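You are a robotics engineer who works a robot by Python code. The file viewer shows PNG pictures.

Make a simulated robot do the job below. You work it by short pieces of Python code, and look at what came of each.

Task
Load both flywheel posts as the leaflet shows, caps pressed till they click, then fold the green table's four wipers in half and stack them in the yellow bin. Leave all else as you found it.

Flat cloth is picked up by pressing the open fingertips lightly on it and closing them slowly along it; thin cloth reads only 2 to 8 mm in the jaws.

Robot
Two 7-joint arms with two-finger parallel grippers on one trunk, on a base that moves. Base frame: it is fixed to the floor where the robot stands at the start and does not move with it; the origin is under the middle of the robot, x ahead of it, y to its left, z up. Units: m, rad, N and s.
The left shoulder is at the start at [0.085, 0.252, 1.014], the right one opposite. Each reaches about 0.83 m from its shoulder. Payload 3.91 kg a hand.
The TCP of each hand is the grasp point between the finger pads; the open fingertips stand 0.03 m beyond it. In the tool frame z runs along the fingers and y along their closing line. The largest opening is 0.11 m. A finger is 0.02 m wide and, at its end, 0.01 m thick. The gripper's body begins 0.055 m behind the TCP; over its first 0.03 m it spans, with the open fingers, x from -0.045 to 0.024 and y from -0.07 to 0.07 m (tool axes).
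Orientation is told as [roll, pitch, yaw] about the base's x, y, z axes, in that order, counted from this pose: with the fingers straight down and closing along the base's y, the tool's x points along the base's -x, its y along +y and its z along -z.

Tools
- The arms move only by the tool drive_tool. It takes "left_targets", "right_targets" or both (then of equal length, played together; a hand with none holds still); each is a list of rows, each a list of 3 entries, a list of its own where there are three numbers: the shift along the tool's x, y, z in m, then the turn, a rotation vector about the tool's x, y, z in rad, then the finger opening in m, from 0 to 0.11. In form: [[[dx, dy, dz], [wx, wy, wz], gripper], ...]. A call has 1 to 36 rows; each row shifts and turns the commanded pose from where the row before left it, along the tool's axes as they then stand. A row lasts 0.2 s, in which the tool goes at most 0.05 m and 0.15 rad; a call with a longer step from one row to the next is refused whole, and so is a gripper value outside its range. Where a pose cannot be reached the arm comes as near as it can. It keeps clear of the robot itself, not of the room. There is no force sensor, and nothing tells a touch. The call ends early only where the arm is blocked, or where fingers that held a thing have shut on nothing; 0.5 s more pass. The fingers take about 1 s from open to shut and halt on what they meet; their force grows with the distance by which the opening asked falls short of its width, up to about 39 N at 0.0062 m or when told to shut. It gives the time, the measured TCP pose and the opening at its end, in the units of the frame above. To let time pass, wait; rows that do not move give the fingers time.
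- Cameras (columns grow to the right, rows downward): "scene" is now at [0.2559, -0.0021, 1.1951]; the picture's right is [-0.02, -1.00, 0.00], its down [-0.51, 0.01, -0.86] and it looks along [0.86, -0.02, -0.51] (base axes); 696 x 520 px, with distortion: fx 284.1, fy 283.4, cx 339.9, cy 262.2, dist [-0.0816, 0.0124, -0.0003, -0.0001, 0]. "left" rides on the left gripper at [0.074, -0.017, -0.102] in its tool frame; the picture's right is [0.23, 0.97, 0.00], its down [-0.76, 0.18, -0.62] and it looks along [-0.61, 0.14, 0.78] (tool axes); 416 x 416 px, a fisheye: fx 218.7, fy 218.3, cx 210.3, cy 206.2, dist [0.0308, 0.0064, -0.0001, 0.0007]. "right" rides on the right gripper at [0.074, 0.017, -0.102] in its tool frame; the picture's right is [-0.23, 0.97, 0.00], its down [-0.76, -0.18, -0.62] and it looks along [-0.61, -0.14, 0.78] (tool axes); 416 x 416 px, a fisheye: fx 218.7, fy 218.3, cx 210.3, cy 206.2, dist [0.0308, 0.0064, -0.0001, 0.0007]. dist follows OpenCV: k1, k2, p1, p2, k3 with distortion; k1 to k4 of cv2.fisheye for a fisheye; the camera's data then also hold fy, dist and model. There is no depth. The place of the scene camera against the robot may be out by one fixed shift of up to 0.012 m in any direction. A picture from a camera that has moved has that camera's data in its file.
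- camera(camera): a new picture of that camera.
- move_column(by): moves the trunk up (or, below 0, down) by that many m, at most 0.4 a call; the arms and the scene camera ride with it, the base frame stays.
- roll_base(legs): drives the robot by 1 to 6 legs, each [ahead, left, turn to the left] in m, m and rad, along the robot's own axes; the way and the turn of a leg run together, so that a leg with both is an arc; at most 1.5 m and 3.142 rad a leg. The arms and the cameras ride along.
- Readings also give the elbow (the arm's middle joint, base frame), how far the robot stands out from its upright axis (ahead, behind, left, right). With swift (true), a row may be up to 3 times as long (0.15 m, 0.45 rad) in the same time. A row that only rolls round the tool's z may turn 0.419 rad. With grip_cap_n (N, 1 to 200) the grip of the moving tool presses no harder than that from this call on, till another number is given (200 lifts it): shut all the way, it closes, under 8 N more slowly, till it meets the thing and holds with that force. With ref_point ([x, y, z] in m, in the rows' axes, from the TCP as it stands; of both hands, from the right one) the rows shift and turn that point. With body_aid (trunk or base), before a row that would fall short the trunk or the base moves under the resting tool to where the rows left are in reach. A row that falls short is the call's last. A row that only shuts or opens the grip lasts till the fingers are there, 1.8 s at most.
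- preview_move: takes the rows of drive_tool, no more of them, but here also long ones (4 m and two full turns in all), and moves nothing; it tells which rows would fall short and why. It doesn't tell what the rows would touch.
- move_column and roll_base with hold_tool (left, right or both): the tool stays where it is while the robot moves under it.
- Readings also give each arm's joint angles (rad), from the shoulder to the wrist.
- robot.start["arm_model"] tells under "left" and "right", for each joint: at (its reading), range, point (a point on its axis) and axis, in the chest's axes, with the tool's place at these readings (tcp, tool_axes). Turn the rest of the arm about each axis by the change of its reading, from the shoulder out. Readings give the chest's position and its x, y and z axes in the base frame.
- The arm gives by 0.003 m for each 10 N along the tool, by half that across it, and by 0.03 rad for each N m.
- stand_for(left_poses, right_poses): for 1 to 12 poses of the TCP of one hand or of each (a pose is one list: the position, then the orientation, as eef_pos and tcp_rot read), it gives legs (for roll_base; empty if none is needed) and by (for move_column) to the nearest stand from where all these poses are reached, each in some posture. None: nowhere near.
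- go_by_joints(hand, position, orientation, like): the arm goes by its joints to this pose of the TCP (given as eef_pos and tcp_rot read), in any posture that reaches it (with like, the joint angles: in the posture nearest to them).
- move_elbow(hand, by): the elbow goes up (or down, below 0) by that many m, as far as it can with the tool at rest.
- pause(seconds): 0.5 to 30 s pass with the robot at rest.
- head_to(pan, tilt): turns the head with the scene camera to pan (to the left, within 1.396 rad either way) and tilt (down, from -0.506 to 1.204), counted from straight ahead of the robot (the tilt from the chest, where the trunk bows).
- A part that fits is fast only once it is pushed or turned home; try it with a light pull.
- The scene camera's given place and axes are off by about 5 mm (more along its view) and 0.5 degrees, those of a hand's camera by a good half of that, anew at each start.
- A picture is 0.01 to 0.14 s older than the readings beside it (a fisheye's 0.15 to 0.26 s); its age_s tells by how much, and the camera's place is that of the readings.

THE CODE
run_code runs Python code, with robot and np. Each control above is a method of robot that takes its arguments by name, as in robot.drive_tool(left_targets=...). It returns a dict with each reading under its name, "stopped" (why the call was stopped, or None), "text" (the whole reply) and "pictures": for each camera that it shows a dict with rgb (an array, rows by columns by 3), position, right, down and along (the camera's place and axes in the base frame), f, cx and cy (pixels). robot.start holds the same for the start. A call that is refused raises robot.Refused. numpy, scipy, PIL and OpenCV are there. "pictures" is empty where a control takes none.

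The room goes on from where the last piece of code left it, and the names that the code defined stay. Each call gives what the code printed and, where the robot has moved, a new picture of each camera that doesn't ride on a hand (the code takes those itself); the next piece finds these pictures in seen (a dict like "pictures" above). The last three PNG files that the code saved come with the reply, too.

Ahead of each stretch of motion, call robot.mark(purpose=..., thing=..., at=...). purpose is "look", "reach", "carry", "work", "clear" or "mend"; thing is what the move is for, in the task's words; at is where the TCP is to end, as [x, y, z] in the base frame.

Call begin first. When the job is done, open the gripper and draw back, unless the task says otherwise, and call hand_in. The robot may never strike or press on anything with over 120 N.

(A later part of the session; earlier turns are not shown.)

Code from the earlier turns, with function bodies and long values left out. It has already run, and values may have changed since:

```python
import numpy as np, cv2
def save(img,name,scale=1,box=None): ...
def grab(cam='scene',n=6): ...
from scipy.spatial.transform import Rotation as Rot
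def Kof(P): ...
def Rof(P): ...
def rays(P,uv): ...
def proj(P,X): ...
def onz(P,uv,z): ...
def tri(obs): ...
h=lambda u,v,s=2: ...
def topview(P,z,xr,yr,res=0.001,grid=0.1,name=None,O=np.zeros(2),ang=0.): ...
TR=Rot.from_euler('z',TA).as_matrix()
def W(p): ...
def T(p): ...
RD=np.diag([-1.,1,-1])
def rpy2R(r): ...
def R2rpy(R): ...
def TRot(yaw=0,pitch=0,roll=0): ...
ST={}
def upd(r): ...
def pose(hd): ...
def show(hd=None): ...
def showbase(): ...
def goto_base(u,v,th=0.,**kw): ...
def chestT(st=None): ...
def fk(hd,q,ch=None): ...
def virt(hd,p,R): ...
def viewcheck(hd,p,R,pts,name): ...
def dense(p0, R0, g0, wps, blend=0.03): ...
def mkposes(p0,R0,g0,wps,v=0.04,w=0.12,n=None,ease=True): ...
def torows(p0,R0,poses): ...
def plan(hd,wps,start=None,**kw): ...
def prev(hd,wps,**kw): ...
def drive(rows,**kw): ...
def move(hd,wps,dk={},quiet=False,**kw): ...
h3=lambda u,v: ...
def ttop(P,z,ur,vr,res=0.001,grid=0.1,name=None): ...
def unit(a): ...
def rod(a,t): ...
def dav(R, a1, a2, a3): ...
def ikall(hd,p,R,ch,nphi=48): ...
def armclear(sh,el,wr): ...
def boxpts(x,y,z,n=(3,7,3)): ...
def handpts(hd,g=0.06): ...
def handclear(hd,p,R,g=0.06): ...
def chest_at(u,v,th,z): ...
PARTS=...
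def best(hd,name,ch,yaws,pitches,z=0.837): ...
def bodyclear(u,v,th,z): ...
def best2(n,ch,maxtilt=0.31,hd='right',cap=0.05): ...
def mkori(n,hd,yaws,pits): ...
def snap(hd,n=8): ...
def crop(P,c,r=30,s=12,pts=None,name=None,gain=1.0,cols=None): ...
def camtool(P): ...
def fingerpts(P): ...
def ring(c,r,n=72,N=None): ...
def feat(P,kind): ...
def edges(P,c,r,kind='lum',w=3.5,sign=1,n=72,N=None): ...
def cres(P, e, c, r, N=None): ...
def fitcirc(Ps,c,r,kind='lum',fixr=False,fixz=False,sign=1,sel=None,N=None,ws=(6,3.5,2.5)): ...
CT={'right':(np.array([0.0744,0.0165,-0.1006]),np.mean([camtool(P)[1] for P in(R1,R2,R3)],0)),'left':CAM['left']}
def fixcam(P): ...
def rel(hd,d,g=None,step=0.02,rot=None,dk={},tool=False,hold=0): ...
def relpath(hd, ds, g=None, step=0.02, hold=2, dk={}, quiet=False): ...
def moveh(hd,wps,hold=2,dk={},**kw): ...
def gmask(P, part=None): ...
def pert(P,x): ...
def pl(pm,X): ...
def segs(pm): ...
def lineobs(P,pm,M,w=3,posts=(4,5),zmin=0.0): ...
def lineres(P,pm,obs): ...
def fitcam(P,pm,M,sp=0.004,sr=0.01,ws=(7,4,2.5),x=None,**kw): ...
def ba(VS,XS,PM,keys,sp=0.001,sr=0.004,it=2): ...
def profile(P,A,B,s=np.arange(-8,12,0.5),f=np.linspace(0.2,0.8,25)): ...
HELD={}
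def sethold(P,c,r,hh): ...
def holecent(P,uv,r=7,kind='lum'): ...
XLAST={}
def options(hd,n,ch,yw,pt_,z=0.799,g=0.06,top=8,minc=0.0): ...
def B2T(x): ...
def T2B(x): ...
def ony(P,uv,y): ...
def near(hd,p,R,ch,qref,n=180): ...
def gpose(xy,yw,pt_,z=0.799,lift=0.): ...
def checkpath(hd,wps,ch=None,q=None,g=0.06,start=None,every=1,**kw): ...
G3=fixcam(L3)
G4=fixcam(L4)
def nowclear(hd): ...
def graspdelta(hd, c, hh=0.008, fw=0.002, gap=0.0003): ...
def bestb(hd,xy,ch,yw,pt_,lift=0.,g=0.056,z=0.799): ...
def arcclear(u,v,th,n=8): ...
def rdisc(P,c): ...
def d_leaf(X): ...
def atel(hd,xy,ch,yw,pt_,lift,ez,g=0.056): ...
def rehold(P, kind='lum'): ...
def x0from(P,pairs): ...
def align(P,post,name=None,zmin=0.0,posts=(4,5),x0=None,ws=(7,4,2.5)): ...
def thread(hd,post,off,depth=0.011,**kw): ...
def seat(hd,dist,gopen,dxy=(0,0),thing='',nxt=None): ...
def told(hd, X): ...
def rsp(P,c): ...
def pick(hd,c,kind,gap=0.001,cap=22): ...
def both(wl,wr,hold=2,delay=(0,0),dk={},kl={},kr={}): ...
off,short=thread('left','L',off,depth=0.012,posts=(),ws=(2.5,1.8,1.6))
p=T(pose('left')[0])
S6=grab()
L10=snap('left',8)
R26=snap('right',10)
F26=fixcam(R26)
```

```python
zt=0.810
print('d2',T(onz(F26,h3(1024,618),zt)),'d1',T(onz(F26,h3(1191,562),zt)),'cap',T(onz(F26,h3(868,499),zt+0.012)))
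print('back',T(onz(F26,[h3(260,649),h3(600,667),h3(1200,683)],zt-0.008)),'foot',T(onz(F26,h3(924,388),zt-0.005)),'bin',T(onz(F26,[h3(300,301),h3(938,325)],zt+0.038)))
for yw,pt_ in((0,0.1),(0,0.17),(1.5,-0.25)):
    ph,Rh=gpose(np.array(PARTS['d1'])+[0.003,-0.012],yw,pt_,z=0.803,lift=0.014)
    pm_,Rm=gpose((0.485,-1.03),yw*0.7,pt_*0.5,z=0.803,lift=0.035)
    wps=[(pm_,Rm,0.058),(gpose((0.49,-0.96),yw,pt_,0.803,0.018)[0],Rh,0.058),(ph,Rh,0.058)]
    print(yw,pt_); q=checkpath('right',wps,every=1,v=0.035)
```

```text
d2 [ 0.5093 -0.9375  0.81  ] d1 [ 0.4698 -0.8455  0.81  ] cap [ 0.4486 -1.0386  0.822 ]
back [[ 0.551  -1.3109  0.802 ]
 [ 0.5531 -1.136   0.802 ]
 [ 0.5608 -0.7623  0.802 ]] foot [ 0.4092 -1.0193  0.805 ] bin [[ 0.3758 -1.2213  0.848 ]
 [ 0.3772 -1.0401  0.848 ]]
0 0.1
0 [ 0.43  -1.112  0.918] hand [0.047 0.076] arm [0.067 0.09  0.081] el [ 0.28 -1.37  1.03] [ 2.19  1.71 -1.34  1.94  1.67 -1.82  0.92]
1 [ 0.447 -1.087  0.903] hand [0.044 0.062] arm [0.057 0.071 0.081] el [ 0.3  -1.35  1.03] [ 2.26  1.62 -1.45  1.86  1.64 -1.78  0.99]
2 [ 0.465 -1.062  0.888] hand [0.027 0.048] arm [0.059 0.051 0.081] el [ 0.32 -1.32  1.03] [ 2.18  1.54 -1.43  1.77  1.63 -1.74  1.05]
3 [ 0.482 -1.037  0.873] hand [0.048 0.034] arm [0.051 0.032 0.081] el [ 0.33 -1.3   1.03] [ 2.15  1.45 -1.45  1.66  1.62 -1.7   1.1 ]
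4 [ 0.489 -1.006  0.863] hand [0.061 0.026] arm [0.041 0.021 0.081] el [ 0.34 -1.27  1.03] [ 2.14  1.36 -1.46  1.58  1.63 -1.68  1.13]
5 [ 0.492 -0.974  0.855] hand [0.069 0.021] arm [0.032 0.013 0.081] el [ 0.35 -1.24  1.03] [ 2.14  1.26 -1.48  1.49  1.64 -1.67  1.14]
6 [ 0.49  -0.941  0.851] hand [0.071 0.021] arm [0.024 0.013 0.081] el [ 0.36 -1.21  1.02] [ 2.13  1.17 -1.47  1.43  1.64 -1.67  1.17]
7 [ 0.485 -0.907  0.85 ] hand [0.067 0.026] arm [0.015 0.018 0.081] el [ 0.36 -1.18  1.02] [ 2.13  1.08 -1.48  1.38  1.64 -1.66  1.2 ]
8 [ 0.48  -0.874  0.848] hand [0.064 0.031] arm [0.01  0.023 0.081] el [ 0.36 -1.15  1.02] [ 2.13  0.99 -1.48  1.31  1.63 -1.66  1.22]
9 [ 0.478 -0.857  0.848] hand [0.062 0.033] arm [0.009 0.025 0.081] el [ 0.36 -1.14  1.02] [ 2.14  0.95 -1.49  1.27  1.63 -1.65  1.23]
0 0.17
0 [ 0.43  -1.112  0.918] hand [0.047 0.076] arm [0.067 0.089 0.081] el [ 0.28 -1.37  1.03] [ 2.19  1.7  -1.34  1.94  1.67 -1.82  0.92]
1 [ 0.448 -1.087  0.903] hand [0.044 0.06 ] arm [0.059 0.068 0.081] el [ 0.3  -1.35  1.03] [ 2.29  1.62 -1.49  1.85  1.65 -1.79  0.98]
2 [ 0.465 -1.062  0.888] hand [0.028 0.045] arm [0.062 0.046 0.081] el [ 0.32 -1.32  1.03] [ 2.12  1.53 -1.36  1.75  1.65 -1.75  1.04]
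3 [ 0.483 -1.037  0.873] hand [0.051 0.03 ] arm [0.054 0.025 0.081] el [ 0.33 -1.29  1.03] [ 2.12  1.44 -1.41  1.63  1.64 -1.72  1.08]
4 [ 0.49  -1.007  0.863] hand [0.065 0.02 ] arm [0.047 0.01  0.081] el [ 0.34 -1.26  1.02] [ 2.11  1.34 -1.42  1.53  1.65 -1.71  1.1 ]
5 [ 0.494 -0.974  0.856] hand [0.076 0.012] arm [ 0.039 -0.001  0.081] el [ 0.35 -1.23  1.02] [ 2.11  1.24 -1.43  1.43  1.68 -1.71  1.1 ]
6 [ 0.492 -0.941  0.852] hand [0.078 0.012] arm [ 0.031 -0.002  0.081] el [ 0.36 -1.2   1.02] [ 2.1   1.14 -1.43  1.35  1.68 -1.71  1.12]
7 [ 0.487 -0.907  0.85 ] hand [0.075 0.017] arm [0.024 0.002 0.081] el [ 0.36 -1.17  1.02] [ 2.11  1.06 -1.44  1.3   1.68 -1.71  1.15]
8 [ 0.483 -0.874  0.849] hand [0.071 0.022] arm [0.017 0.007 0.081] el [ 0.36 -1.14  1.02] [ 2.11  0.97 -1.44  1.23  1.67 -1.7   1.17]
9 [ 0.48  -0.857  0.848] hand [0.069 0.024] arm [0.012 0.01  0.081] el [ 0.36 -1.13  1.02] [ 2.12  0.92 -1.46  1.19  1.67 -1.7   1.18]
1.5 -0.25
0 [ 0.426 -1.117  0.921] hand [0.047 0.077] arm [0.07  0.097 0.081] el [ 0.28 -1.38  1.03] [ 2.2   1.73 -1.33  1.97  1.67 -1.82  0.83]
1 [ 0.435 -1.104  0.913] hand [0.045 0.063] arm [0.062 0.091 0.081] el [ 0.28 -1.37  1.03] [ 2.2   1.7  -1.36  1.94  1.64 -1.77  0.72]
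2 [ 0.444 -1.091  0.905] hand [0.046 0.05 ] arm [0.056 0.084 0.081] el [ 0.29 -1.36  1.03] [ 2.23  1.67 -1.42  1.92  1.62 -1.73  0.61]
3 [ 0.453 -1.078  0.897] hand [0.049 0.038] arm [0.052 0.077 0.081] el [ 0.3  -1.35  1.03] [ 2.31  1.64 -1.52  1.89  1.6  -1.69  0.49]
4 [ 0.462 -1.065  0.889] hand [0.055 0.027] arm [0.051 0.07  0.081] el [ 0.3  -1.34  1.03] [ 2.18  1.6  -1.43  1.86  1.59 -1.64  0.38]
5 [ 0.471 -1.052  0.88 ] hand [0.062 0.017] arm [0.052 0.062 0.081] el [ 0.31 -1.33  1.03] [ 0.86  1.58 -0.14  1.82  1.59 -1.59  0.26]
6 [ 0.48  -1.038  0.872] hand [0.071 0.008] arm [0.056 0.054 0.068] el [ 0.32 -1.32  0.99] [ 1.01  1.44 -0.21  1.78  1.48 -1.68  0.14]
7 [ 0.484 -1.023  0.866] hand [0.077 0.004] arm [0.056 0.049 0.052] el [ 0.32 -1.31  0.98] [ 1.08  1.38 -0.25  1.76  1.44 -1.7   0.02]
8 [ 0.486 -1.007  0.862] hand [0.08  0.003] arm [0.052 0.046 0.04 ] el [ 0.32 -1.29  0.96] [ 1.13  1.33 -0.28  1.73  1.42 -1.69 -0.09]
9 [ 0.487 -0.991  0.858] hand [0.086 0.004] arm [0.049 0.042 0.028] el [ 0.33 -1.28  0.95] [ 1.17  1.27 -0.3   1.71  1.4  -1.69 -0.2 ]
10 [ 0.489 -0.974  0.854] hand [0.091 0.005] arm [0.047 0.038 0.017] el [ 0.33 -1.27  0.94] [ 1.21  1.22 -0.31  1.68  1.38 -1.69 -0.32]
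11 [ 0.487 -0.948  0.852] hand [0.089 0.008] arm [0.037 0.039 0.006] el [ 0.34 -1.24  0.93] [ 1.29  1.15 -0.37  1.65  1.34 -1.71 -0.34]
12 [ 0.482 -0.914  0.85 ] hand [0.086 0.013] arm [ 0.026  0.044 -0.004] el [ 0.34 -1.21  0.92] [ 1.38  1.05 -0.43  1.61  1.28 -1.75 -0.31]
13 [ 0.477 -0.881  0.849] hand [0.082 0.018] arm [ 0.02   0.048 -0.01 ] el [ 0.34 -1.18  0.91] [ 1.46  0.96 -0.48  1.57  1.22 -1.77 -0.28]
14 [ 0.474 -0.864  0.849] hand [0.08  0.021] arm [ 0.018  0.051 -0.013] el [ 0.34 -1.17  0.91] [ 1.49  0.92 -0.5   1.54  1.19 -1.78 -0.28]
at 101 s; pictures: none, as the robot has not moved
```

```python
p1,R1_=gpose((0.468,-1.085),0.1,0.03,z=0.803,lift=0.05)
p2,R2_=gpose((0.478,-0.985),0,0.07,z=0.803,lift=0.034)
wps=[(p1,R1_,0.058),(p2,R2_,0.058)]
checkpath('right',wps,every=2,v=0.035)
moveh('right',wps,hold=0,v=0.035); nowclear('right')
ez=T(ST['right_elbow'])[2]
r=upd(robot.move_elbow(hand='right',by=float(0.965-ez))); print(r['stopped']); show('right'); nowclear('right')
R27=snap('right',10); F27=fixcam(R27); save(R27['rgb'],'r.png',3)
```

```text
0 [ 0.431 -1.116  0.917] hand [0.051 0.076] arm [0.071 0.09  0.081] el [ 0.28 -1.37  1.03] [ 2.23  1.72 -1.37  1.94  1.66 -1.82  0.9 ]
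2 [ 0.468 -1.085  0.884] hand [0.047 0.044] arm [0.073 0.048 0.081] el [ 0.3  -1.34  1.03] [ 2.04  1.59 -1.3   1.77  1.63 -1.72  0.98]
4 [ 0.475 -1.028  0.874] hand [0.041 0.038] arm [0.043 0.037 0.081] el [ 0.33 -1.29  1.02] [ 1.97  1.43 -1.23  1.68  1.61 -1.74  1.11]
6 [ 0.48  -0.985  0.868] hand [0.051 0.034] arm [0.028 0.029 0.081] el [ 0.35 -1.25  1.01] [ 1.96  1.3  -1.22  1.58  1.58 -1.75  1.18]
right T [ 0.4806 -0.9848  0.8675] rpy [0.002 0.07  0.003] open 0.0585 elbow [ 0.3481 -1.2548  1.0248] q [2.121, 1.309, -1.419, 1.583, 1.625, -1.7, 1.176]
clear arm [0.027 0.028 0.082] hand [0.052 0.034]
None
right T [ 0.4807 -0.9851  0.8676] rpy [ 0.     0.071 -0.001] open 0.0585 elbow [ 0.3465 -1.2416  0.97  ] q [1.574, 1.213, -0.695, 1.581, 1.435, -1.906, 1.171]
clear arm [0.031 0.028 0.045] hand [0.052 0.034]
at 105 s; pictures: scene, r.png
```

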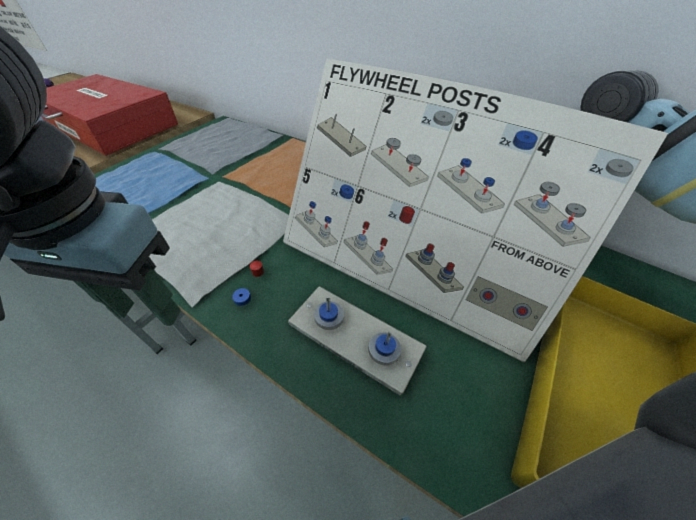

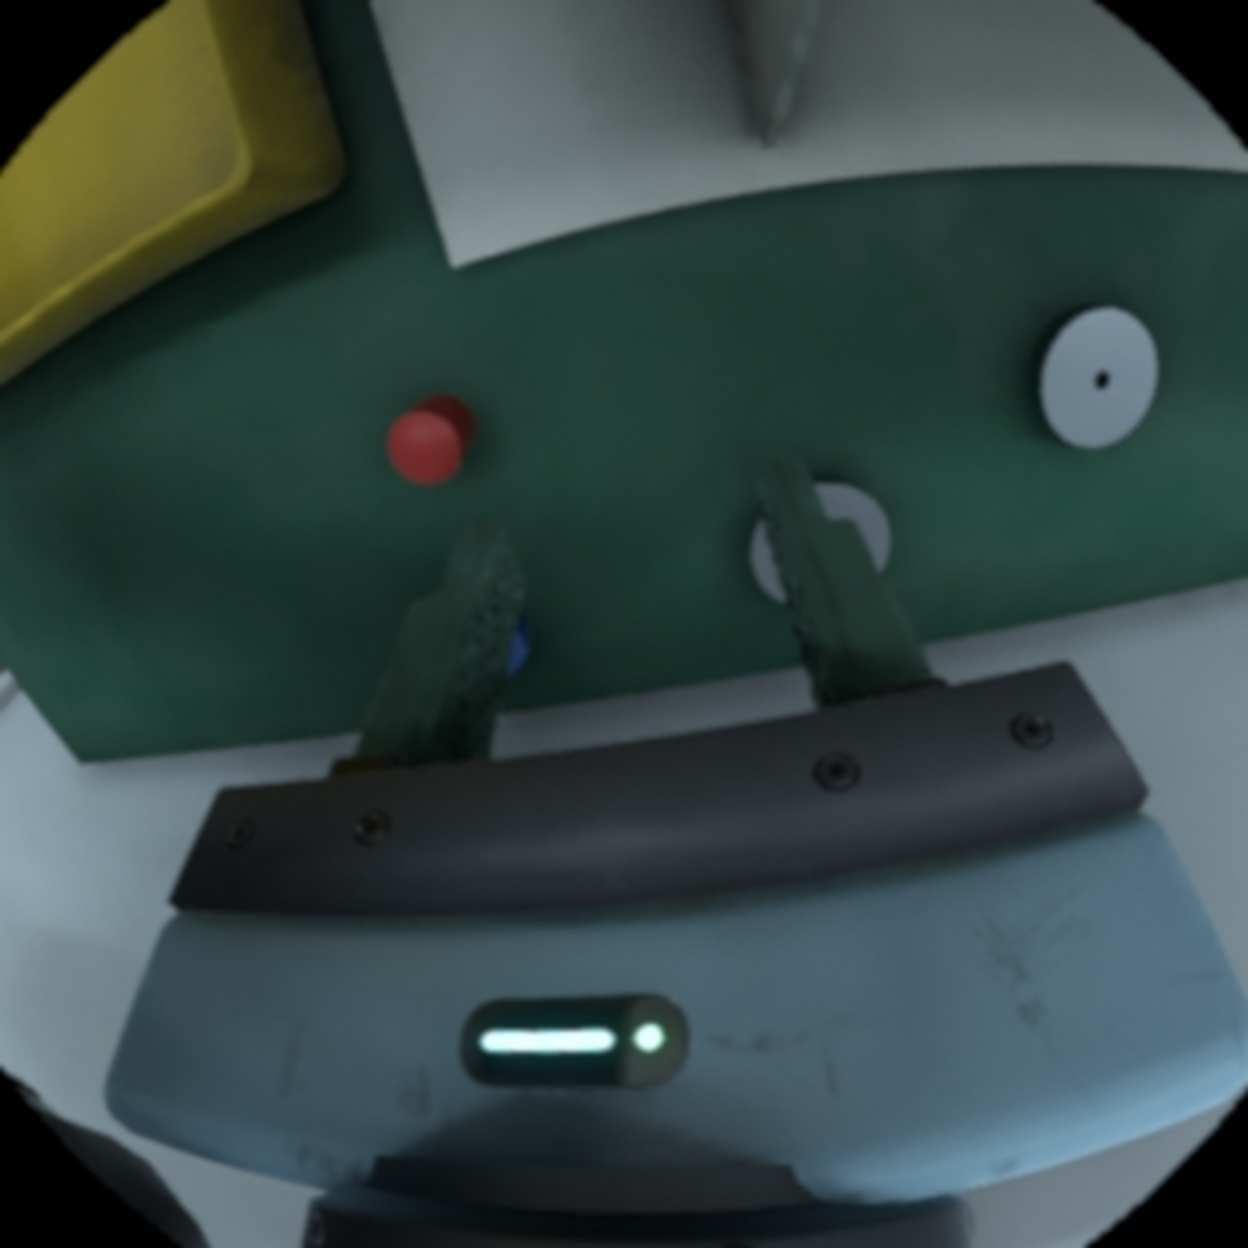

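```python
def onv(P,uv,v):
    d=rays(P,uv)@TR; c=T(P['position']); return c+d*((v-c[1])/d[:,1])[:,None]
b=T(onz(G4,h3(272,390),0.803)); print(b); print(onv(G4,[h3(272,390),h3(130,510),h3(0,615)],b[1]))
b=T(onz(G3,h(324,168),0.803)); print(b); print(onv(G3,[h(324,168),h(200,175),h(110,190)],b[1]))
print('fin R',T(onz(F27,h3(769,146),0.805)),'foot',T(onz(F27,h3(453,267),0.805)),'back',T(onz(F27,[h3(82,763),h3(650,690),h3(1240,578)],0.802)))
c=onz(F27,h3(1101,379),0.81); a=fitcirc([F27],c,rdisc(F27,c),fixr=True); print('d1',T(a[0]),a[2])
PARTS['d1']=tuple(T(a[0])[:2])
ph,Rh=gpose(np.array(PARTS['d1'])+[0.004,-0.006],0,0.11,z=T(a[0])[2]-0.008,lift=0.016)
wps=[(gpose((0.483,-0.93),0,0.11,0.803,0.02)[0],Rh,0.058),(ph,Rh,0.058)]
q=checkpath('right',wps,v=0.03); prev('right',wps)
```

```text
[ 0.3853 -0.6791  0.803 ]
[[ 0.3853 -0.6791  0.803 ]
 [ 0.373  -0.6791  0.8564]
 [ 0.3614 -0.6791  0.8908]]
[ 0.3822 -0.6784  0.803 ]
[[ 0.3822 -0.6784  0.803 ]
 [ 0.3521 -0.6784  0.9181]
 [ 0.3379 -0.6784  0.9792]]
fin R [ 0.4006 -0.9353  0.805 ] foot [ 0.4121 -1.0172  0.805 ] back [[ 0.5559 -1.3048  0.802 ]
 [ 0.5585 -0.9988  0.802 ]
 [ 0.5608 -0.7554  0.802 ]]
d1 [ 0.4704 -0.8475  0.8103] 0.10827555574065614
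0 [ 0.482 -0.972  0.864] hand [0.055 0.031] arm [0.03  0.025 0.04 ] el [ 0.35 -1.23  0.96] [ 1.59  1.17 -0.7   1.55  1.41 -1.92  1.17]
1 [ 0.485 -0.946  0.858] hand [0.062 0.027] arm [0.029 0.019 0.031] el [ 0.35 -1.2   0.96] [ 1.63  1.08 -0.72  1.47  1.37 -1.94  1.17]
2 [ 0.485 -0.92   0.853] hand [0.066 0.025] arm [0.028 0.016 0.028] el [ 0.36 -1.17  0.95] [ 1.68  1.   -0.75  1.4   1.34 -1.94  1.17]
3 [ 0.482 -0.893  0.852] hand [0.064 0.028] arm [0.027 0.019 0.026] el [ 0.36 -1.15  0.95] [ 1.72  0.93 -0.78  1.35  1.31 -1.94  1.18]
4 [ 0.479 -0.867  0.85 ] hand [0.063 0.031] arm [0.026 0.022 0.026] el [ 0.35 -1.12  0.95] [ 1.75  0.86 -0.8   1.28  1.27 -1.94  1.19]
5 [ 0.478 -0.853  0.849] hand [0.062 0.032] arm [0.023 0.023 0.026] el [ 0.35 -1.11  0.95] [ 1.77  0.82 -0.81  1.25  1.26 -1.94  1.19]
every row is in reach
at 105 s; pictures: scene
```

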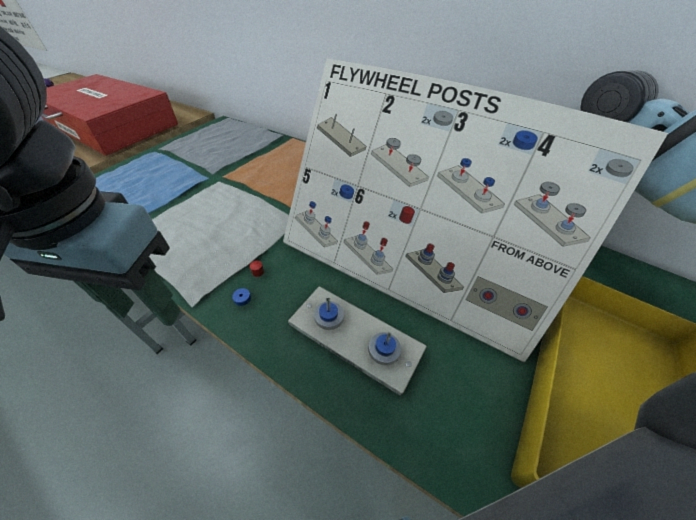

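```python
ph,Rh=gpose(np.array(PARTS['d1'])+[0.003,-0.004],0,0.09,z=T(a[0])[2]-0.008,lift=0.017)
wps=[(gpose((0.48,-0.93),0,0.09,0.803,0.021)[0],Rh,0.058),(ph,Rh,0.058)]
moveh('right',wps,v=0.025); nowclear('right')
R28=snap('right',10); F28=fixcam(R28); save(R28['rgb'],'r.png',2)
a=fitcirc([F28],a[0],rdisc(F28,a[0]),fixr=True); print('d1',T(a[0]),a[2],graspdelta('right',a[0]))
```

```text
right T [ 0.4752 -0.8519  0.8502] rpy [ 0.003  0.091 -0.001] open 0.0585 elbow [ 0.359  -1.1216  0.9699] q [1.857, 0.876, -0.99, 1.279, 1.365, -1.855, 1.23]
clear arm [0.019 0.029 0.044] hand [0.058 0.037]
d1 [ 0.4711 -0.8467  0.8063] 0.09725443251928498 [-0.0034  0.0051 -0.0209]
at 107 s; pictures: scene, r.png
```

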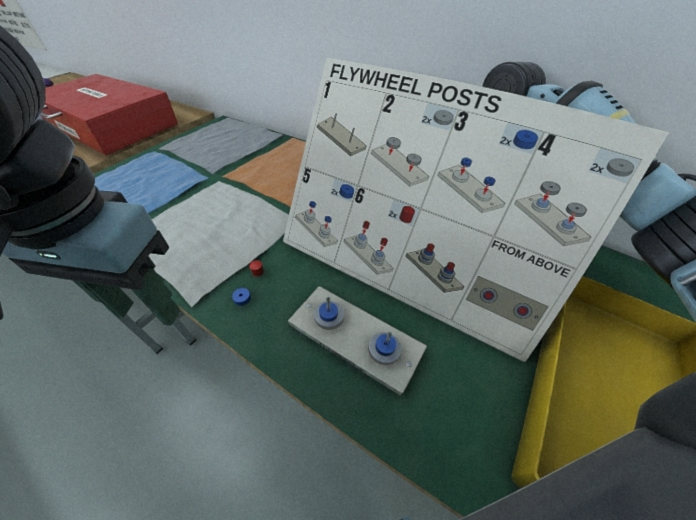

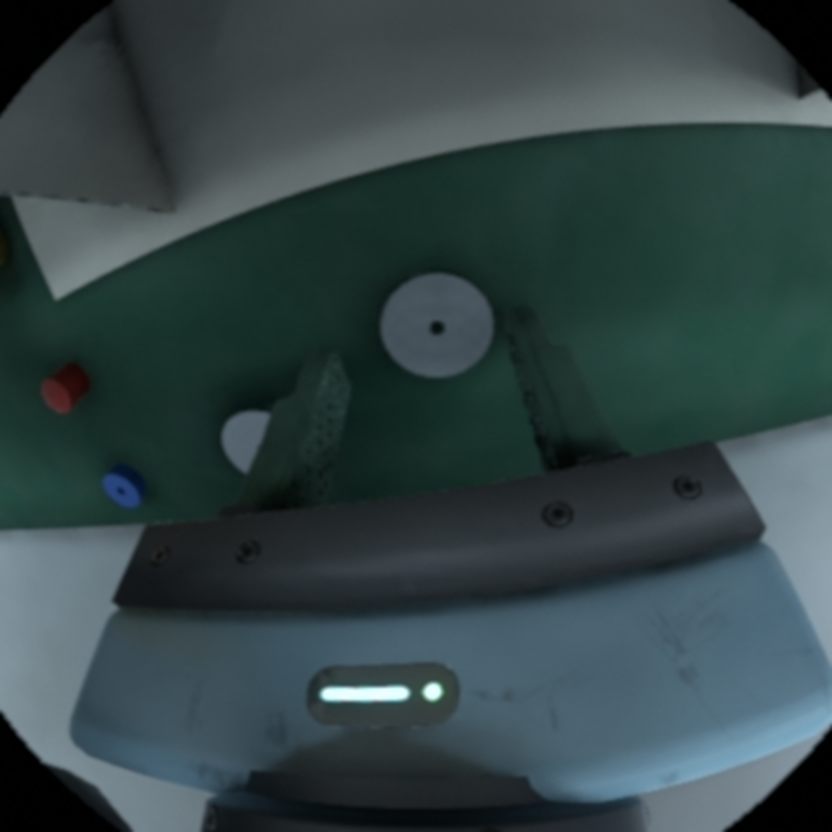

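```python
F29=pick('right',a[0],'disc'); nowclear('right')
```

```text
right T [ 0.4728 -0.8464  0.8297] rpy [ 0.003  0.091 -0.001] open 0.0585 elbow [ 0.3573 -1.1201  0.9609] q [1.822, 0.864, -0.993, 1.276, 1.349, -1.819, 1.232]
before grip [ 0.4707 -0.8466  0.8059] 0.1 left to go [-0.0013 -0.0003 -0.0001]
right T [ 0.4711 -0.847   0.8294] rpy [ 0.003  0.091 -0.001] open 0.0413 elbow [ 0.3571 -1.121   0.9601] q [1.819, 0.869, -0.991, 1.286, 1.351, -1.819, 1.239]
gripped [ 0.4707 -0.8473  0.8057] 0.11
held top centre in tool [-0.0018 -0.0003  0.0236] px [[211.6961 181.5363]]
[211.6616 181.4917]
clear arm [0.023 0.033 0.035] hand [0.065 0.041]
at 110 s; pictures: scene, a.png
```

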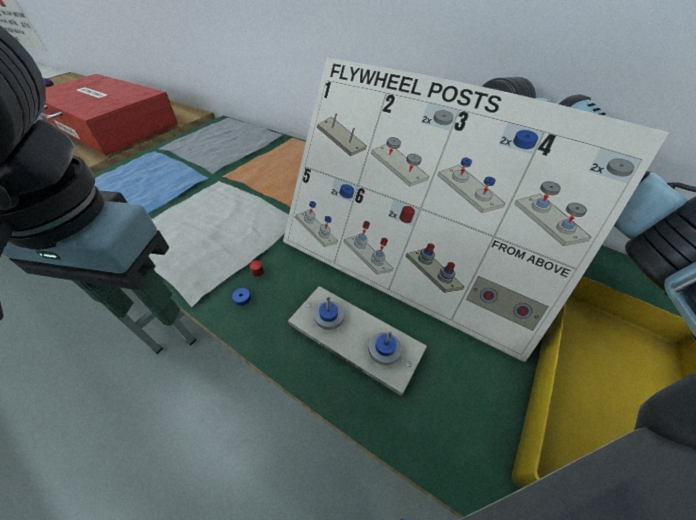

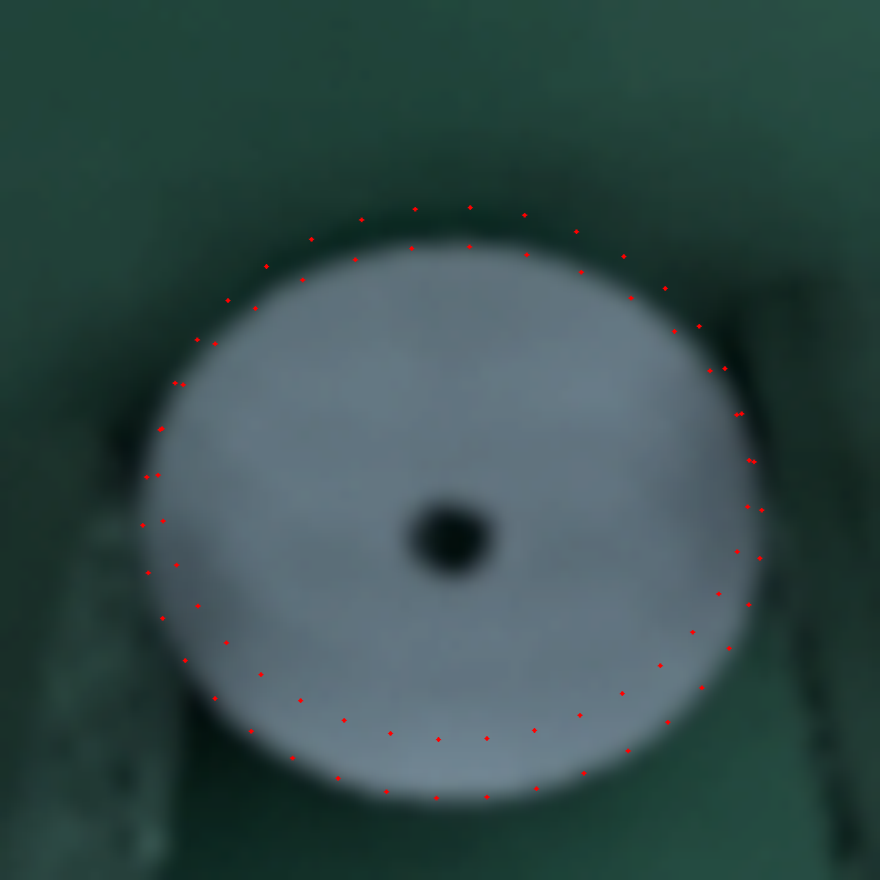

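```python
robot.mark(purpose='carry',thing='flywheel disc to the left post',at=W([0.125,-0.765,0.86]).tolist())
Rg=pose('right')[1]
wps=[(W([0.474,-0.853,0.847]),TRot(0,0.09),0.0,0.02),(W([0.481,-0.93,0.853]),None,0.0),(W([0.481,-0.995,0.869]),None,0.0)]
checkpath('right',wps,v=0.03,every=2)
moveh('right',wps,v=0.03,hold=0); nowclear('right')
ez=T(ST['right_elbow'])[2]
r=upd(robot.move_elbow(hand='right',by=float(1.03-ez))); show('right'); nowclear('right')
wps=[(W([0.472,-1.085,0.886]),TRot(0.1,0.09),0.0),(W([0.435,-1.135,0.92]),TRot(0.4,0.09),0.0)]
checkpath('right',wps,every=2)
moveh('right',wps,hold=0); nowclear('right')
r=goto_base(-0.33,-0.85,0.35); show('right')
R30=snap('right',6); print(holecent(R30,HELD['right']['px'])-HELD['right']['px'])
```

```text
0 [ 0.473 -0.85   0.838] hand [0.061 0.04 ] arm [0.021 0.032 0.04 ] el [ 0.36 -1.12  0.96] [ 1.84  0.88 -1.    1.29  1.36 -1.83  1.24]
2 [ 0.478 -0.896  0.85 ] hand [0.06  0.034] arm [0.02  0.027 0.048] el [ 0.36 -1.17  0.97] [ 1.82  1.01 -0.98  1.4   1.42 -1.85  1.23]
4 [ 0.481 -0.953  0.859] hand [0.058 0.031] arm [0.025 0.024 0.056] el [ 0.35 -1.22  0.98] [ 1.76  1.17 -0.94  1.51  1.48 -1.84  1.19]
6 [ 0.481 -0.995  0.869] hand [0.053 0.031] arm [0.035 0.024 0.068] el [ 0.35 -1.26  0.99] [ 1.74  1.29 -0.92  1.58  1.54 -1.83  1.16]
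right T [ 0.4812 -0.9947  0.8701] rpy [-0.005  0.082 -0.   ] open 0.0413 elbow [ 0.3461 -1.2542  0.9891] q [1.698, 1.276, -0.871, 1.583, 1.513, -1.854, 1.164]
clear arm [0.034 0.025 0.064] hand [0.052 0.032]
right T [ 0.481  -0.9945  0.87  ] rpy [0.    0.089 0.   ] open 0.0413 elbow [ 0.3459 -1.2614  1.028 ] q [2.162, 1.33, -1.463, 1.58, 1.651, -1.707, 1.161]
clear arm [0.033 0.024 0.081] hand [0.052 0.031]
0 [ 0.479 -1.013  0.873] hand [0.048 0.032] arm [0.04  0.026 0.081] el [ 0.34 -1.28  1.03] [ 2.15  1.38 -1.44  1.61  1.65 -1.72  1.12]
2 [ 0.471 -1.087  0.887] hand [0.051 0.034] arm [0.084 0.034 0.081] el [ 0.31 -1.33  1.03] [ 2.31  1.57 -1.56  1.72  1.67 -1.77  0.95]
4 [ 0.442 -1.125  0.913] hand [0.067 0.05 ] arm [0.088 0.064 0.081] el [ 0.29 -1.37  1.03] [ 2.27  1.69 -1.43  1.84  1.69 -1.87  0.73]
right T [ 0.4355 -1.1355  0.9202] rpy [-0.003  0.091  0.403] open 0.0413 elbow [ 0.2789 -1.3733  1.033 ] q [2.178, 1.717, -1.325, 1.869, 1.702, -1.888, 0.672]
clear arm [0.091 0.071 0.081] hand [0.068 0.054]
stopped None
base [-0.3297 -0.8506  0.    ] 0.33899999999999997 chest [-0.2656 -0.8257  1.0374] [ 0.6742  0.4769 -0.5639] [-0.286, 0.228] [0.49, 0.32, 0.48, 0.65]
right T [ 0.1837 -1.2618  0.9198] rpy [-0.003  0.093 -0.163] open 0.0413 elbow [-0.0751 -1.3781  1.033 ] q [2.178, 1.716, -1.325, 1.868, 1.702, -1.89, 0.674]
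[0.222 0.046]
at 117 s; pictures: scene
```

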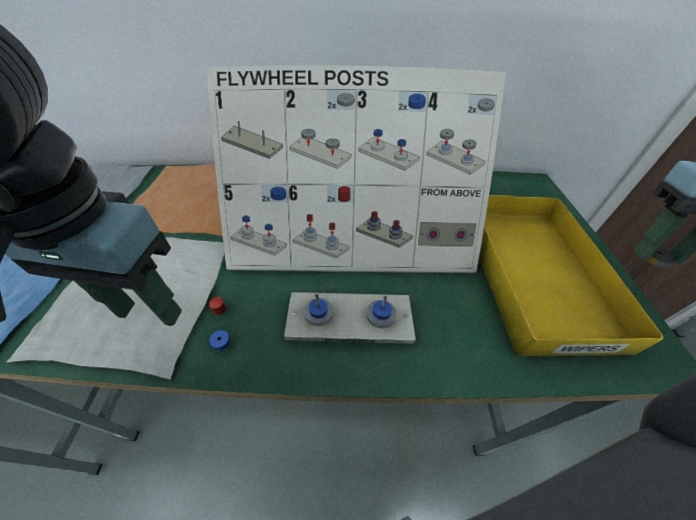

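```python
def hover(hd,post,yw,pt_,h=0.018):
    H=HELD[hd]; R=TRot(0)*0+TR@Rot.from_euler('z',yw).as_matrix()@Rot.from_euler('y',pt_).as_matrix()@RD
    ct=CT[hd][0]+CT[hd][1]@H['hc']
    return W(np.array(POST[hd][post])+[0,0,h+H['hh']])-R@ct,R
POST={'right':{'L':(0.125,-0.764,0.8585),'R':(0.1245,-0.8545,0.859)},'left':{'L':(0.1195,-0.764,0.859),'R':(0.119,-0.854,0.859)}}
def approach(hd,post,kind,ws=(7,4,2.5)):
    px=HELD[hd]['px']
    P=snap(hd,12); print('hole shift',holecent(P,px,kind=kind)-px); off,Q=align(P,post,'b.png',posts=(),x0=XLAST[hd],ws=ws)
    if np.abs(off[:2]).max()>0.012 or off[2]>-0.006: print('CHECK'); return None
    relpath(hd,[[off[0],off[1],off[2]+0.003,0.012]])
    P=snap(hd,12); print('hole shift',holecent(P,px,kind=kind)-px); off,Q=align(P,post,'b.png',posts=(),x0=XLAST[hd],ws=(3,2,1.8))
    return off
ph,Rh=hover('right','L',0.25,0.09); print(T(ph))
wps=[(W([0.15,-1.05,0.92]),TR@Rot.from_euler('ZY',[0.1,0.09]).as_matrix()@RD,0.0),(ph,Rh,0.0)]
checkpath('right',wps,every=4)
moveh('right',wps)
off=approach('right','L','lum')
```

```text
[ 0.1253 -0.7636  0.9082]
0 [ 0.181 -1.243  0.92 ] hand [0.17  0.322] arm [0.234 0.324 0.081] el [-0.07 -1.38  1.03] [ 2.21  1.7  -1.35  1.91  1.72 -1.89  0.72]
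4 [ 0.156 -1.09   0.92 ] hand [0.09  0.352] arm [0.154 0.348 0.081] el [ 0.01 -1.34  1.04] [ 2.39  1.44 -1.52  2.17  1.83 -1.82  1.06]
8 [ 0.14  -0.937  0.915] hand [0.09  0.362] arm [0.138 0.358 0.081] el [ 0.11 -1.24  1.06] [ 2.33  0.99 -1.5   2.16  1.85 -1.71  1.38]
12 [ 0.127 -0.783  0.909] hand [0.094 0.37 ] arm [0.13  0.349 0.081] el [ 0.16 -1.09  1.07] [ 2.32  0.51 -1.53  1.89  1.82 -1.65  1.5 ]
right T [ 0.1243 -0.7629  0.9077] rpy [-0.003  0.087  0.247] open 0.0413 elbow [ 0.1665 -1.0603  1.042 ] q [2.197, 0.435, -1.398, 1.845, 1.737, -1.751, 1.524]
hole shift [0.076  0.7127]
x [-0.0061  0.004   0.     -0.002  -0.0148  0.0334] n [40, 10, 17, 20, 0, 0] res 0.109 | tip-bottom mm [  0.61  -1.1  -17.76] up [-0.019  0.01   1.   ]
right T [ 0.1249 -0.7639  0.8931] rpy [-0.003  0.089  0.247] open 0.0413 elbow [ 0.1666 -1.0627  1.0339] q [2.173, 0.442, -1.412, 1.855, 1.709, -1.731, 1.52]
hole shift [0.1525 0.6114]
x [-0.0055  0.0049  0.0001 -0.0032 -0.0155  0.0328] n [40, 10, 17, 20, 0, 0] res 0.114 | tip-bottom mm [-0.78 -0.58 -3.28] up [-0.018  0.012  1.   ]
at 121 s; pictures: scene, b.png
```

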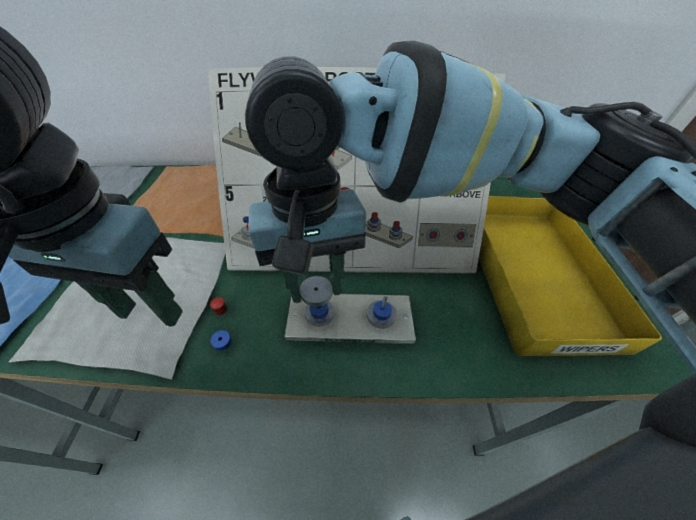

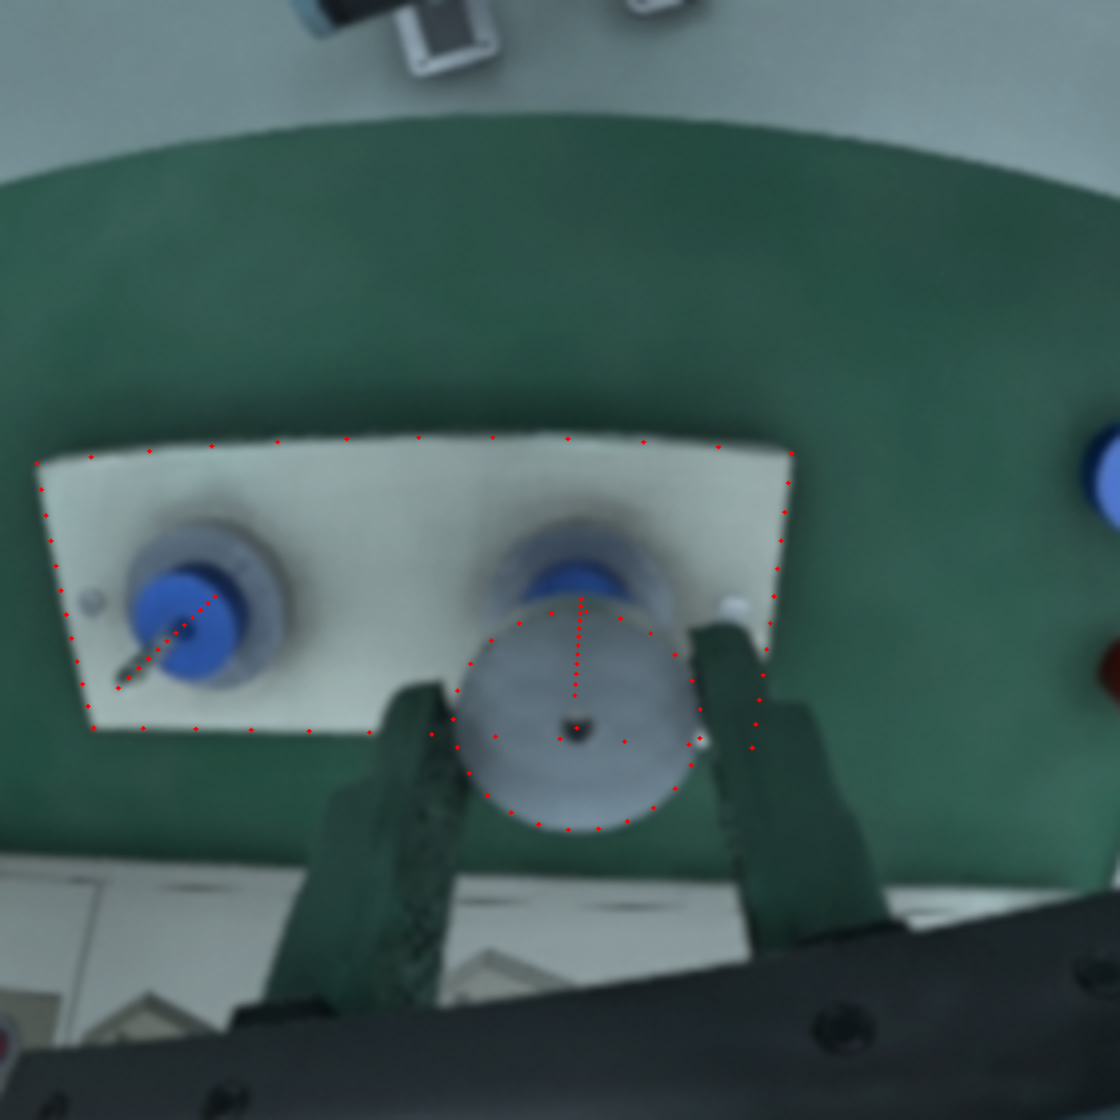

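```python
def thread(hd,post,off,depth=0.011,**kw):
    z0=pose(hd)[0][2]; dz=off[2]-depth; d1=min(off[2]+0.001,0)
    relpath(hd,[[off[0],off[1],d1,0.0055],[0,0,dz-d1,0.0055]],hold=1)
    P=snap(hd,10); o,Q=align(P,post,x0=XLAST[hd],posts=(),ws=(3,2,1.8)); crop(P,(211,170),50,8,None,'a.png',gain=1.3)
    short=pose(hd)[0][2]-(z0+dz); print('short mm',round(short*1000,1)); return o,short
off,short=thread('right','L',off*[0.8,0.8,1])
```

```text
right T [ 0.1244 -0.7646  0.8789] rpy [-0.003  0.089  0.247] open 0.0413 elbow [ 0.1672 -1.0648  1.0311] q [2.168, 0.449, -1.447, 1.864, 1.695, -1.698, 1.518]
x [-0.0045  0.0056 -0.0001 -0.0062 -0.0102  0.0334] n [40, 11, 14, 20, 0, 0] res 0.170 | tip-bottom mm [-0.72 -0.07 11.53] up [-0.012  0.014  1.   ]
short mm 0.1
at 123 s; pictures: scene, a.png
```

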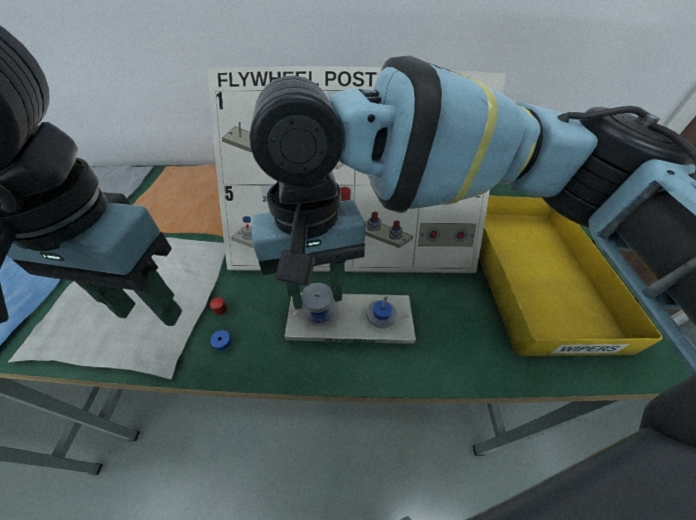

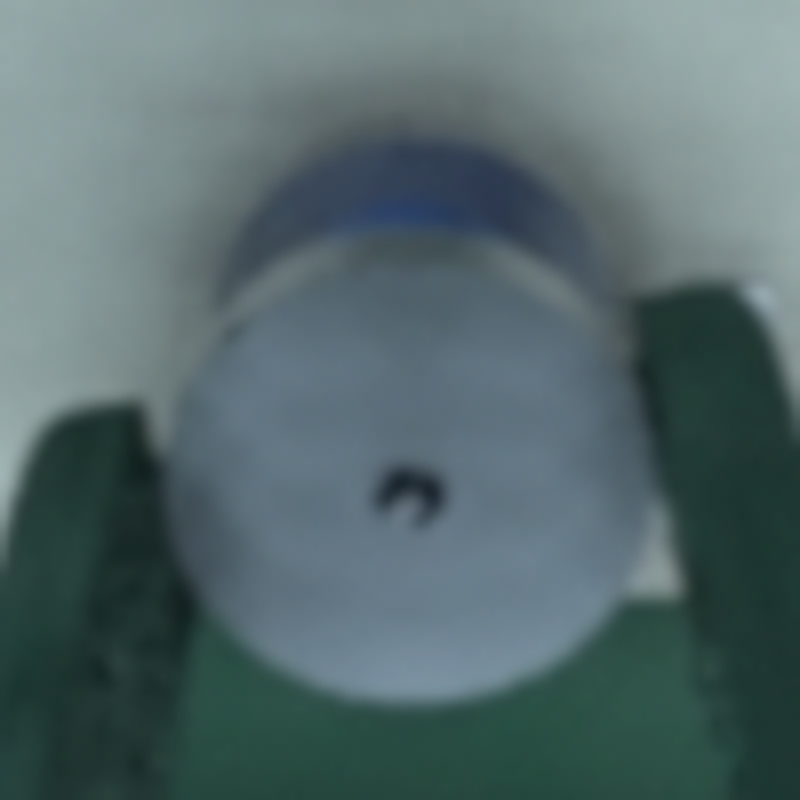

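```python
def GRot(yw,pt_): return TR@Rot.from_euler('ZY',[yw,pt_]).as_matrix()@RD
seat('right',0.0215,0.058,(-0.0003,0),'flywheel disc on the left post')
p=T(pose('right')[0])
robot.mark(purpose='reach',thing='flywheel disc behind the leaflet',at=W([0.51,-0.937,0.83]).tolist())
wr=[(W([p[0],p[1],0.905]),None,0.058,0.03),(W([0.13,-0.83,0.92]),GRot(0.2,0.05),0.058),(W([0.155,-1.05,0.925]),GRot(-0.1,-0.05),0.058),(W([0.19,-1.265,0.915]),GRot(-0.4,-0.13),0.058)]
moveh('right',wr,hold=0)
r=goto_base(-0.212,-1.06,0.9); show('right'); nowclear('right')
R31=snap('right',10); F31=fixcam(R31); save(R31['rgb'],'r.png',3)
print(proj(F31,W([[0.511,-0.937,0.808],[0.4105,-1.018,0.804],[0.452,-1.038,0.82]]))*3)
```

```text
right T [ 0.1242 -0.7647  0.8604] rpy [0.    0.087 0.248] open 0.0413 elbow [ 0.1667 -1.0666  1.02  ] q [2.135, 0.454, -1.464, 1.873, 1.656, -1.674, 1.515]
right T [ 0.1918 -1.2648  0.9154] rpy [ 0.    -0.128 -0.397] open 0.0581 elbow [-0.101  -1.3855  1.032 ] q [2.185, 1.798, -1.339, 1.995, 1.567, -1.719, 0.923]
stopped None
base [-0.2108 -1.052   0.    ] 0.905 chest [-0.1689 -1.0039  1.0372] [ 0.3117  0.7647 -0.5639] [-0.286, 0.228] [0.49, 0.32, 0.48, 0.64]
right T [ 0.4529 -1.128   0.9159] rpy [ 0.    -0.129  0.173] open 0.0581 elbow [ 0.2704 -1.3876  1.032 ] q [2.185, 1.798, -1.337, 1.998, 1.567, -1.723, 0.925]
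clear arm [0.083 0.093 0.081] hand [0.068 0.065]
[[1074.4305  500.6639]
 [ 959.5901  247.0482]
 [ 903.1669  378.3596]]
at 131 s; pictures: scene, r.png
```

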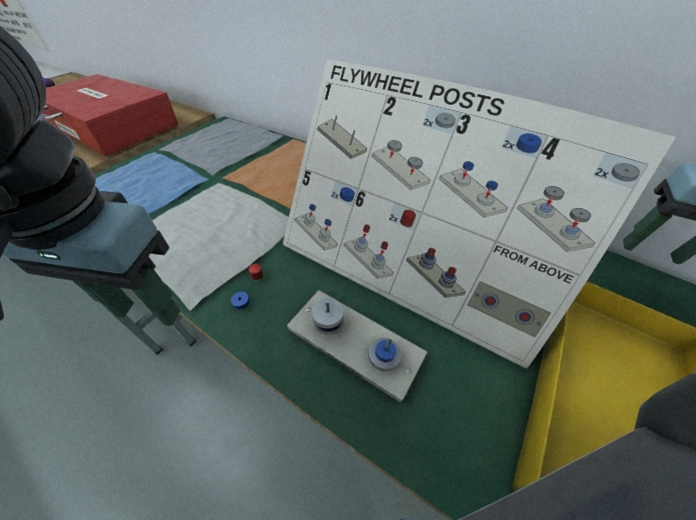

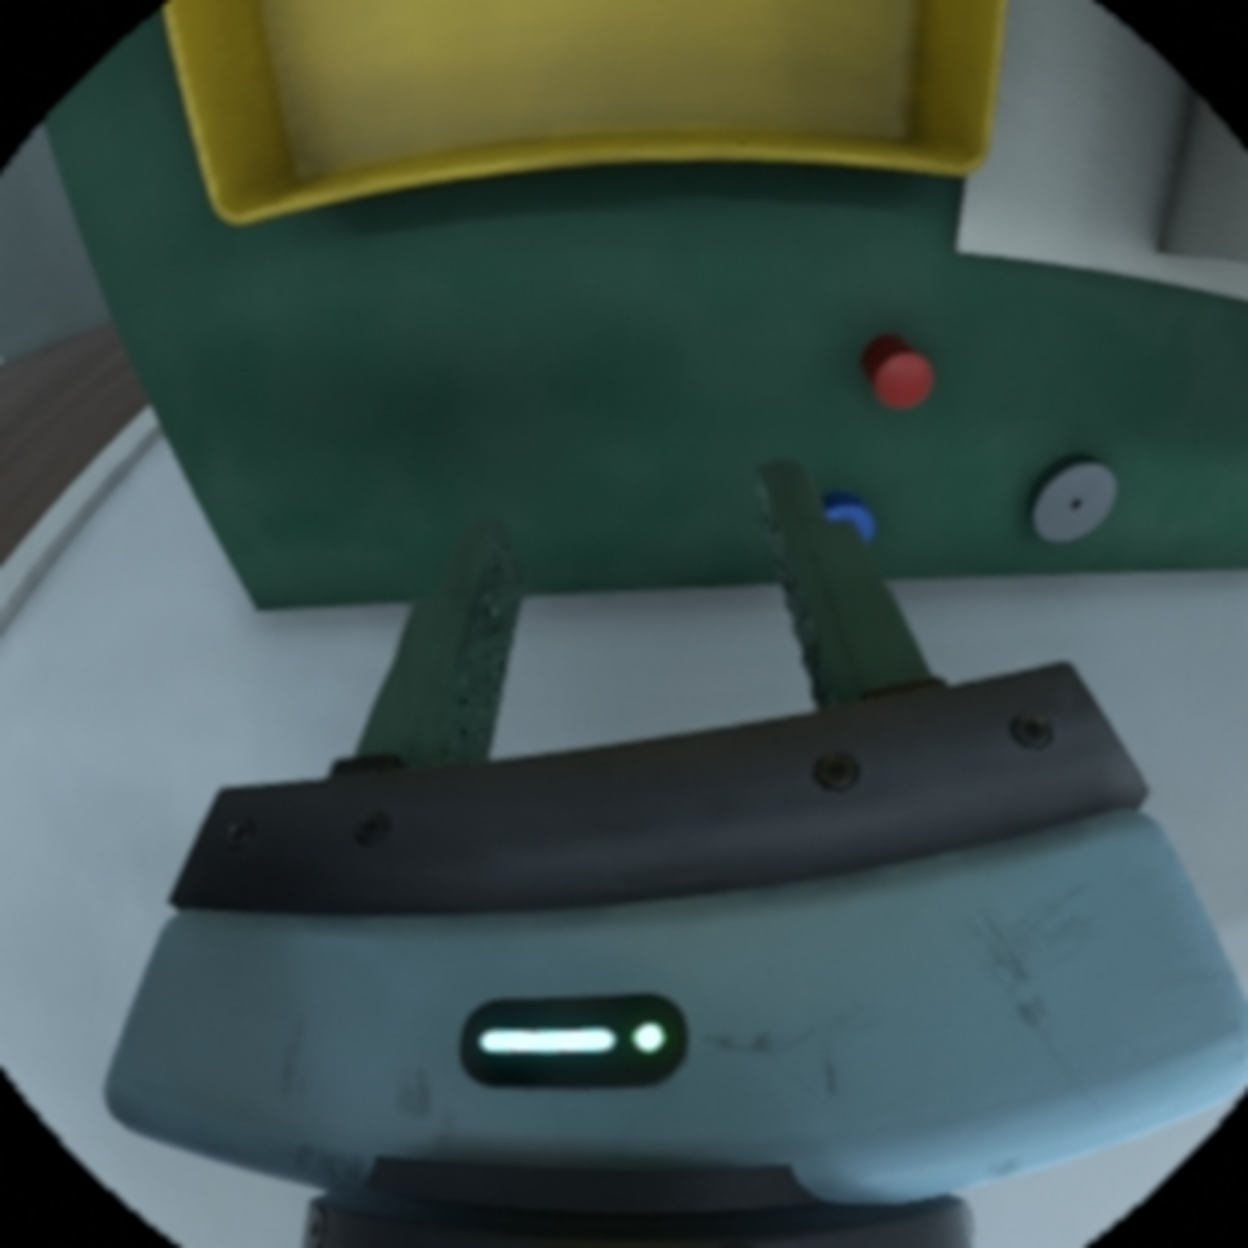

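```python
print('d2',T(onz(F31,h3(1076,503),0.808)),'back',T(onz(F31,[h3(258,609),h3(650,592),h3(1240,570)],0.80)),'foot',T(onz(F31,h3(958,250),0.803)))
PARTS['d2']=(0.512,-0.937)
for pt_ in(-0.1,-0.14):
    ph,Rh=gpose(np.array(PARTS['d2'])+[-0.002,-0.004],0,pt_,z=0.80,lift=0.018)
    wps=[(gpose((0.497,-1.08),0.03,pt_,0.80,0.04)[0],GRot(0.03,pt_),0.058),(gpose((0.508,-1.0),0,pt_,0.80,0.024)[0],Rh,0.058),(ph,Rh,0.058)]
    print(pt_); q=checkpath('right',wps,v=0.03)
```

```text
d2 [ 0.5117 -0.9364  0.808 ] back [[ 0.5546 -1.3114  0.8   ]
 [ 0.56   -1.1234  0.8   ]
 [ 0.564  -0.775   0.8   ]] foot [ 0.4115 -1.0183  0.803 ]
-0.1
0 [ 0.46  -1.12   0.908] hand [0.072 0.059] arm [0.077 0.085 0.081] el [ 0.28 -1.38  1.03] [ 2.18  1.77 -1.36  1.97  1.55 -1.7   0.95]
1 [ 0.475 -1.103  0.892] hand [0.06  0.047] arm [0.07  0.069 0.081] el [ 0.29 -1.36  1.03] [ 2.12  1.7  -1.36  1.91  1.53 -1.66  1.01]
2 [ 0.489 -1.086  0.876] hand [0.055 0.035] arm [0.071 0.052 0.081] el [ 0.31 -1.35  1.03] [ 2.02  1.64 -1.31  1.84  1.52 -1.62  1.06]
3 [ 0.496 -1.062  0.867] hand [0.055 0.03 ] arm [0.067 0.044 0.081] el [ 0.32 -1.33  1.03] [ 2.1   1.57 -1.41  1.79  1.5  -1.62  1.1 ]
4 [ 0.5   -1.036  0.862] hand [0.061 0.027] arm [0.051 0.041 0.081] el [ 0.33 -1.31  1.03] [ 2.11  1.49 -1.43  1.75  1.49 -1.61  1.15]
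5 [ 0.504 -1.009  0.857] hand [0.067 0.024] arm [0.038 0.037 0.081] el [ 0.34 -1.28  1.02] [ 2.09  1.42 -1.42  1.71  1.48 -1.6   1.19]
6 [ 0.506 -0.982  0.853] hand [0.07  0.022] arm [0.028 0.035 0.081] el [ 0.35 -1.26  1.02] [ 2.09  1.34 -1.43  1.66  1.46 -1.6   1.22]
7 [ 0.507 -0.955  0.85 ] hand [0.073 0.021] arm [0.02  0.034 0.081] el [ 0.36 -1.24  1.02] [ 2.09  1.26 -1.43  1.61  1.45 -1.6   1.24]
8 [ 0.507 -0.941  0.849] hand [0.074 0.021] arm [0.017 0.034 0.081] el [ 0.36 -1.22  1.02] [ 2.11  1.23 -1.45  1.58  1.45 -1.6   1.25]
-0.14
0 [ 0.46  -1.119  0.908] hand [0.072 0.06 ] arm [0.076 0.086 0.081] el [ 0.28 -1.38  1.03] [ 2.18  1.77 -1.36  1.98  1.55 -1.7   0.96]
1 [ 0.474 -1.102  0.892] hand [0.059 0.049] arm [0.067 0.073 0.081] el [ 0.29 -1.37  1.03] [ 2.11  1.71 -1.35  1.93  1.52 -1.65  1.02]
2 [ 0.488 -1.085  0.876] hand [0.053 0.038] arm [0.065 0.06  0.081] el [ 0.3  -1.35  1.03] [ 2.16  1.65 -1.45  1.87  1.48 -1.62  1.07]
3 [ 0.495 -1.062  0.867] hand [0.052 0.033] arm [0.059 0.053 0.081] el [ 0.32 -1.33  1.03] [ 1.64  1.58 -0.96  1.83  1.47 -1.59  1.13]
4 [ 0.499 -1.035  0.862] hand [0.058 0.03 ] arm [0.048 0.049 0.081] el [ 0.33 -1.31  1.02] [ 1.67  1.49 -0.96  1.79  1.43 -1.63  1.17]
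5 [ 0.503 -1.009  0.857] hand [0.064 0.027] arm [0.035 0.046 0.077] el [ 0.34 -1.28  1.  ] [ 1.66  1.4  -0.94  1.74  1.38 -1.67  1.2 ]
6 [ 0.504 -0.982  0.853] hand [0.067 0.026] arm [0.026 0.044 0.064] el [ 0.35 -1.26  0.99] [ 1.67  1.31 -0.92  1.7   1.33 -1.7   1.22]
7 [ 0.505 -0.955  0.85 ] hand [0.07  0.025] arm [0.021 0.043 0.056] el [ 0.36 -1.23  0.98] [ 1.71  1.23 -0.94  1.65  1.3  -1.73  1.24]
8 [ 0.506 -0.941  0.849] hand [0.071 0.024] arm [0.019 0.043 0.054] el [ 0.36 -1.22  0.98] [ 1.73  1.19 -0.96  1.62  1.28 -1.73  1.25]
at 131 s; pictures: none, as the robot has not moved
```

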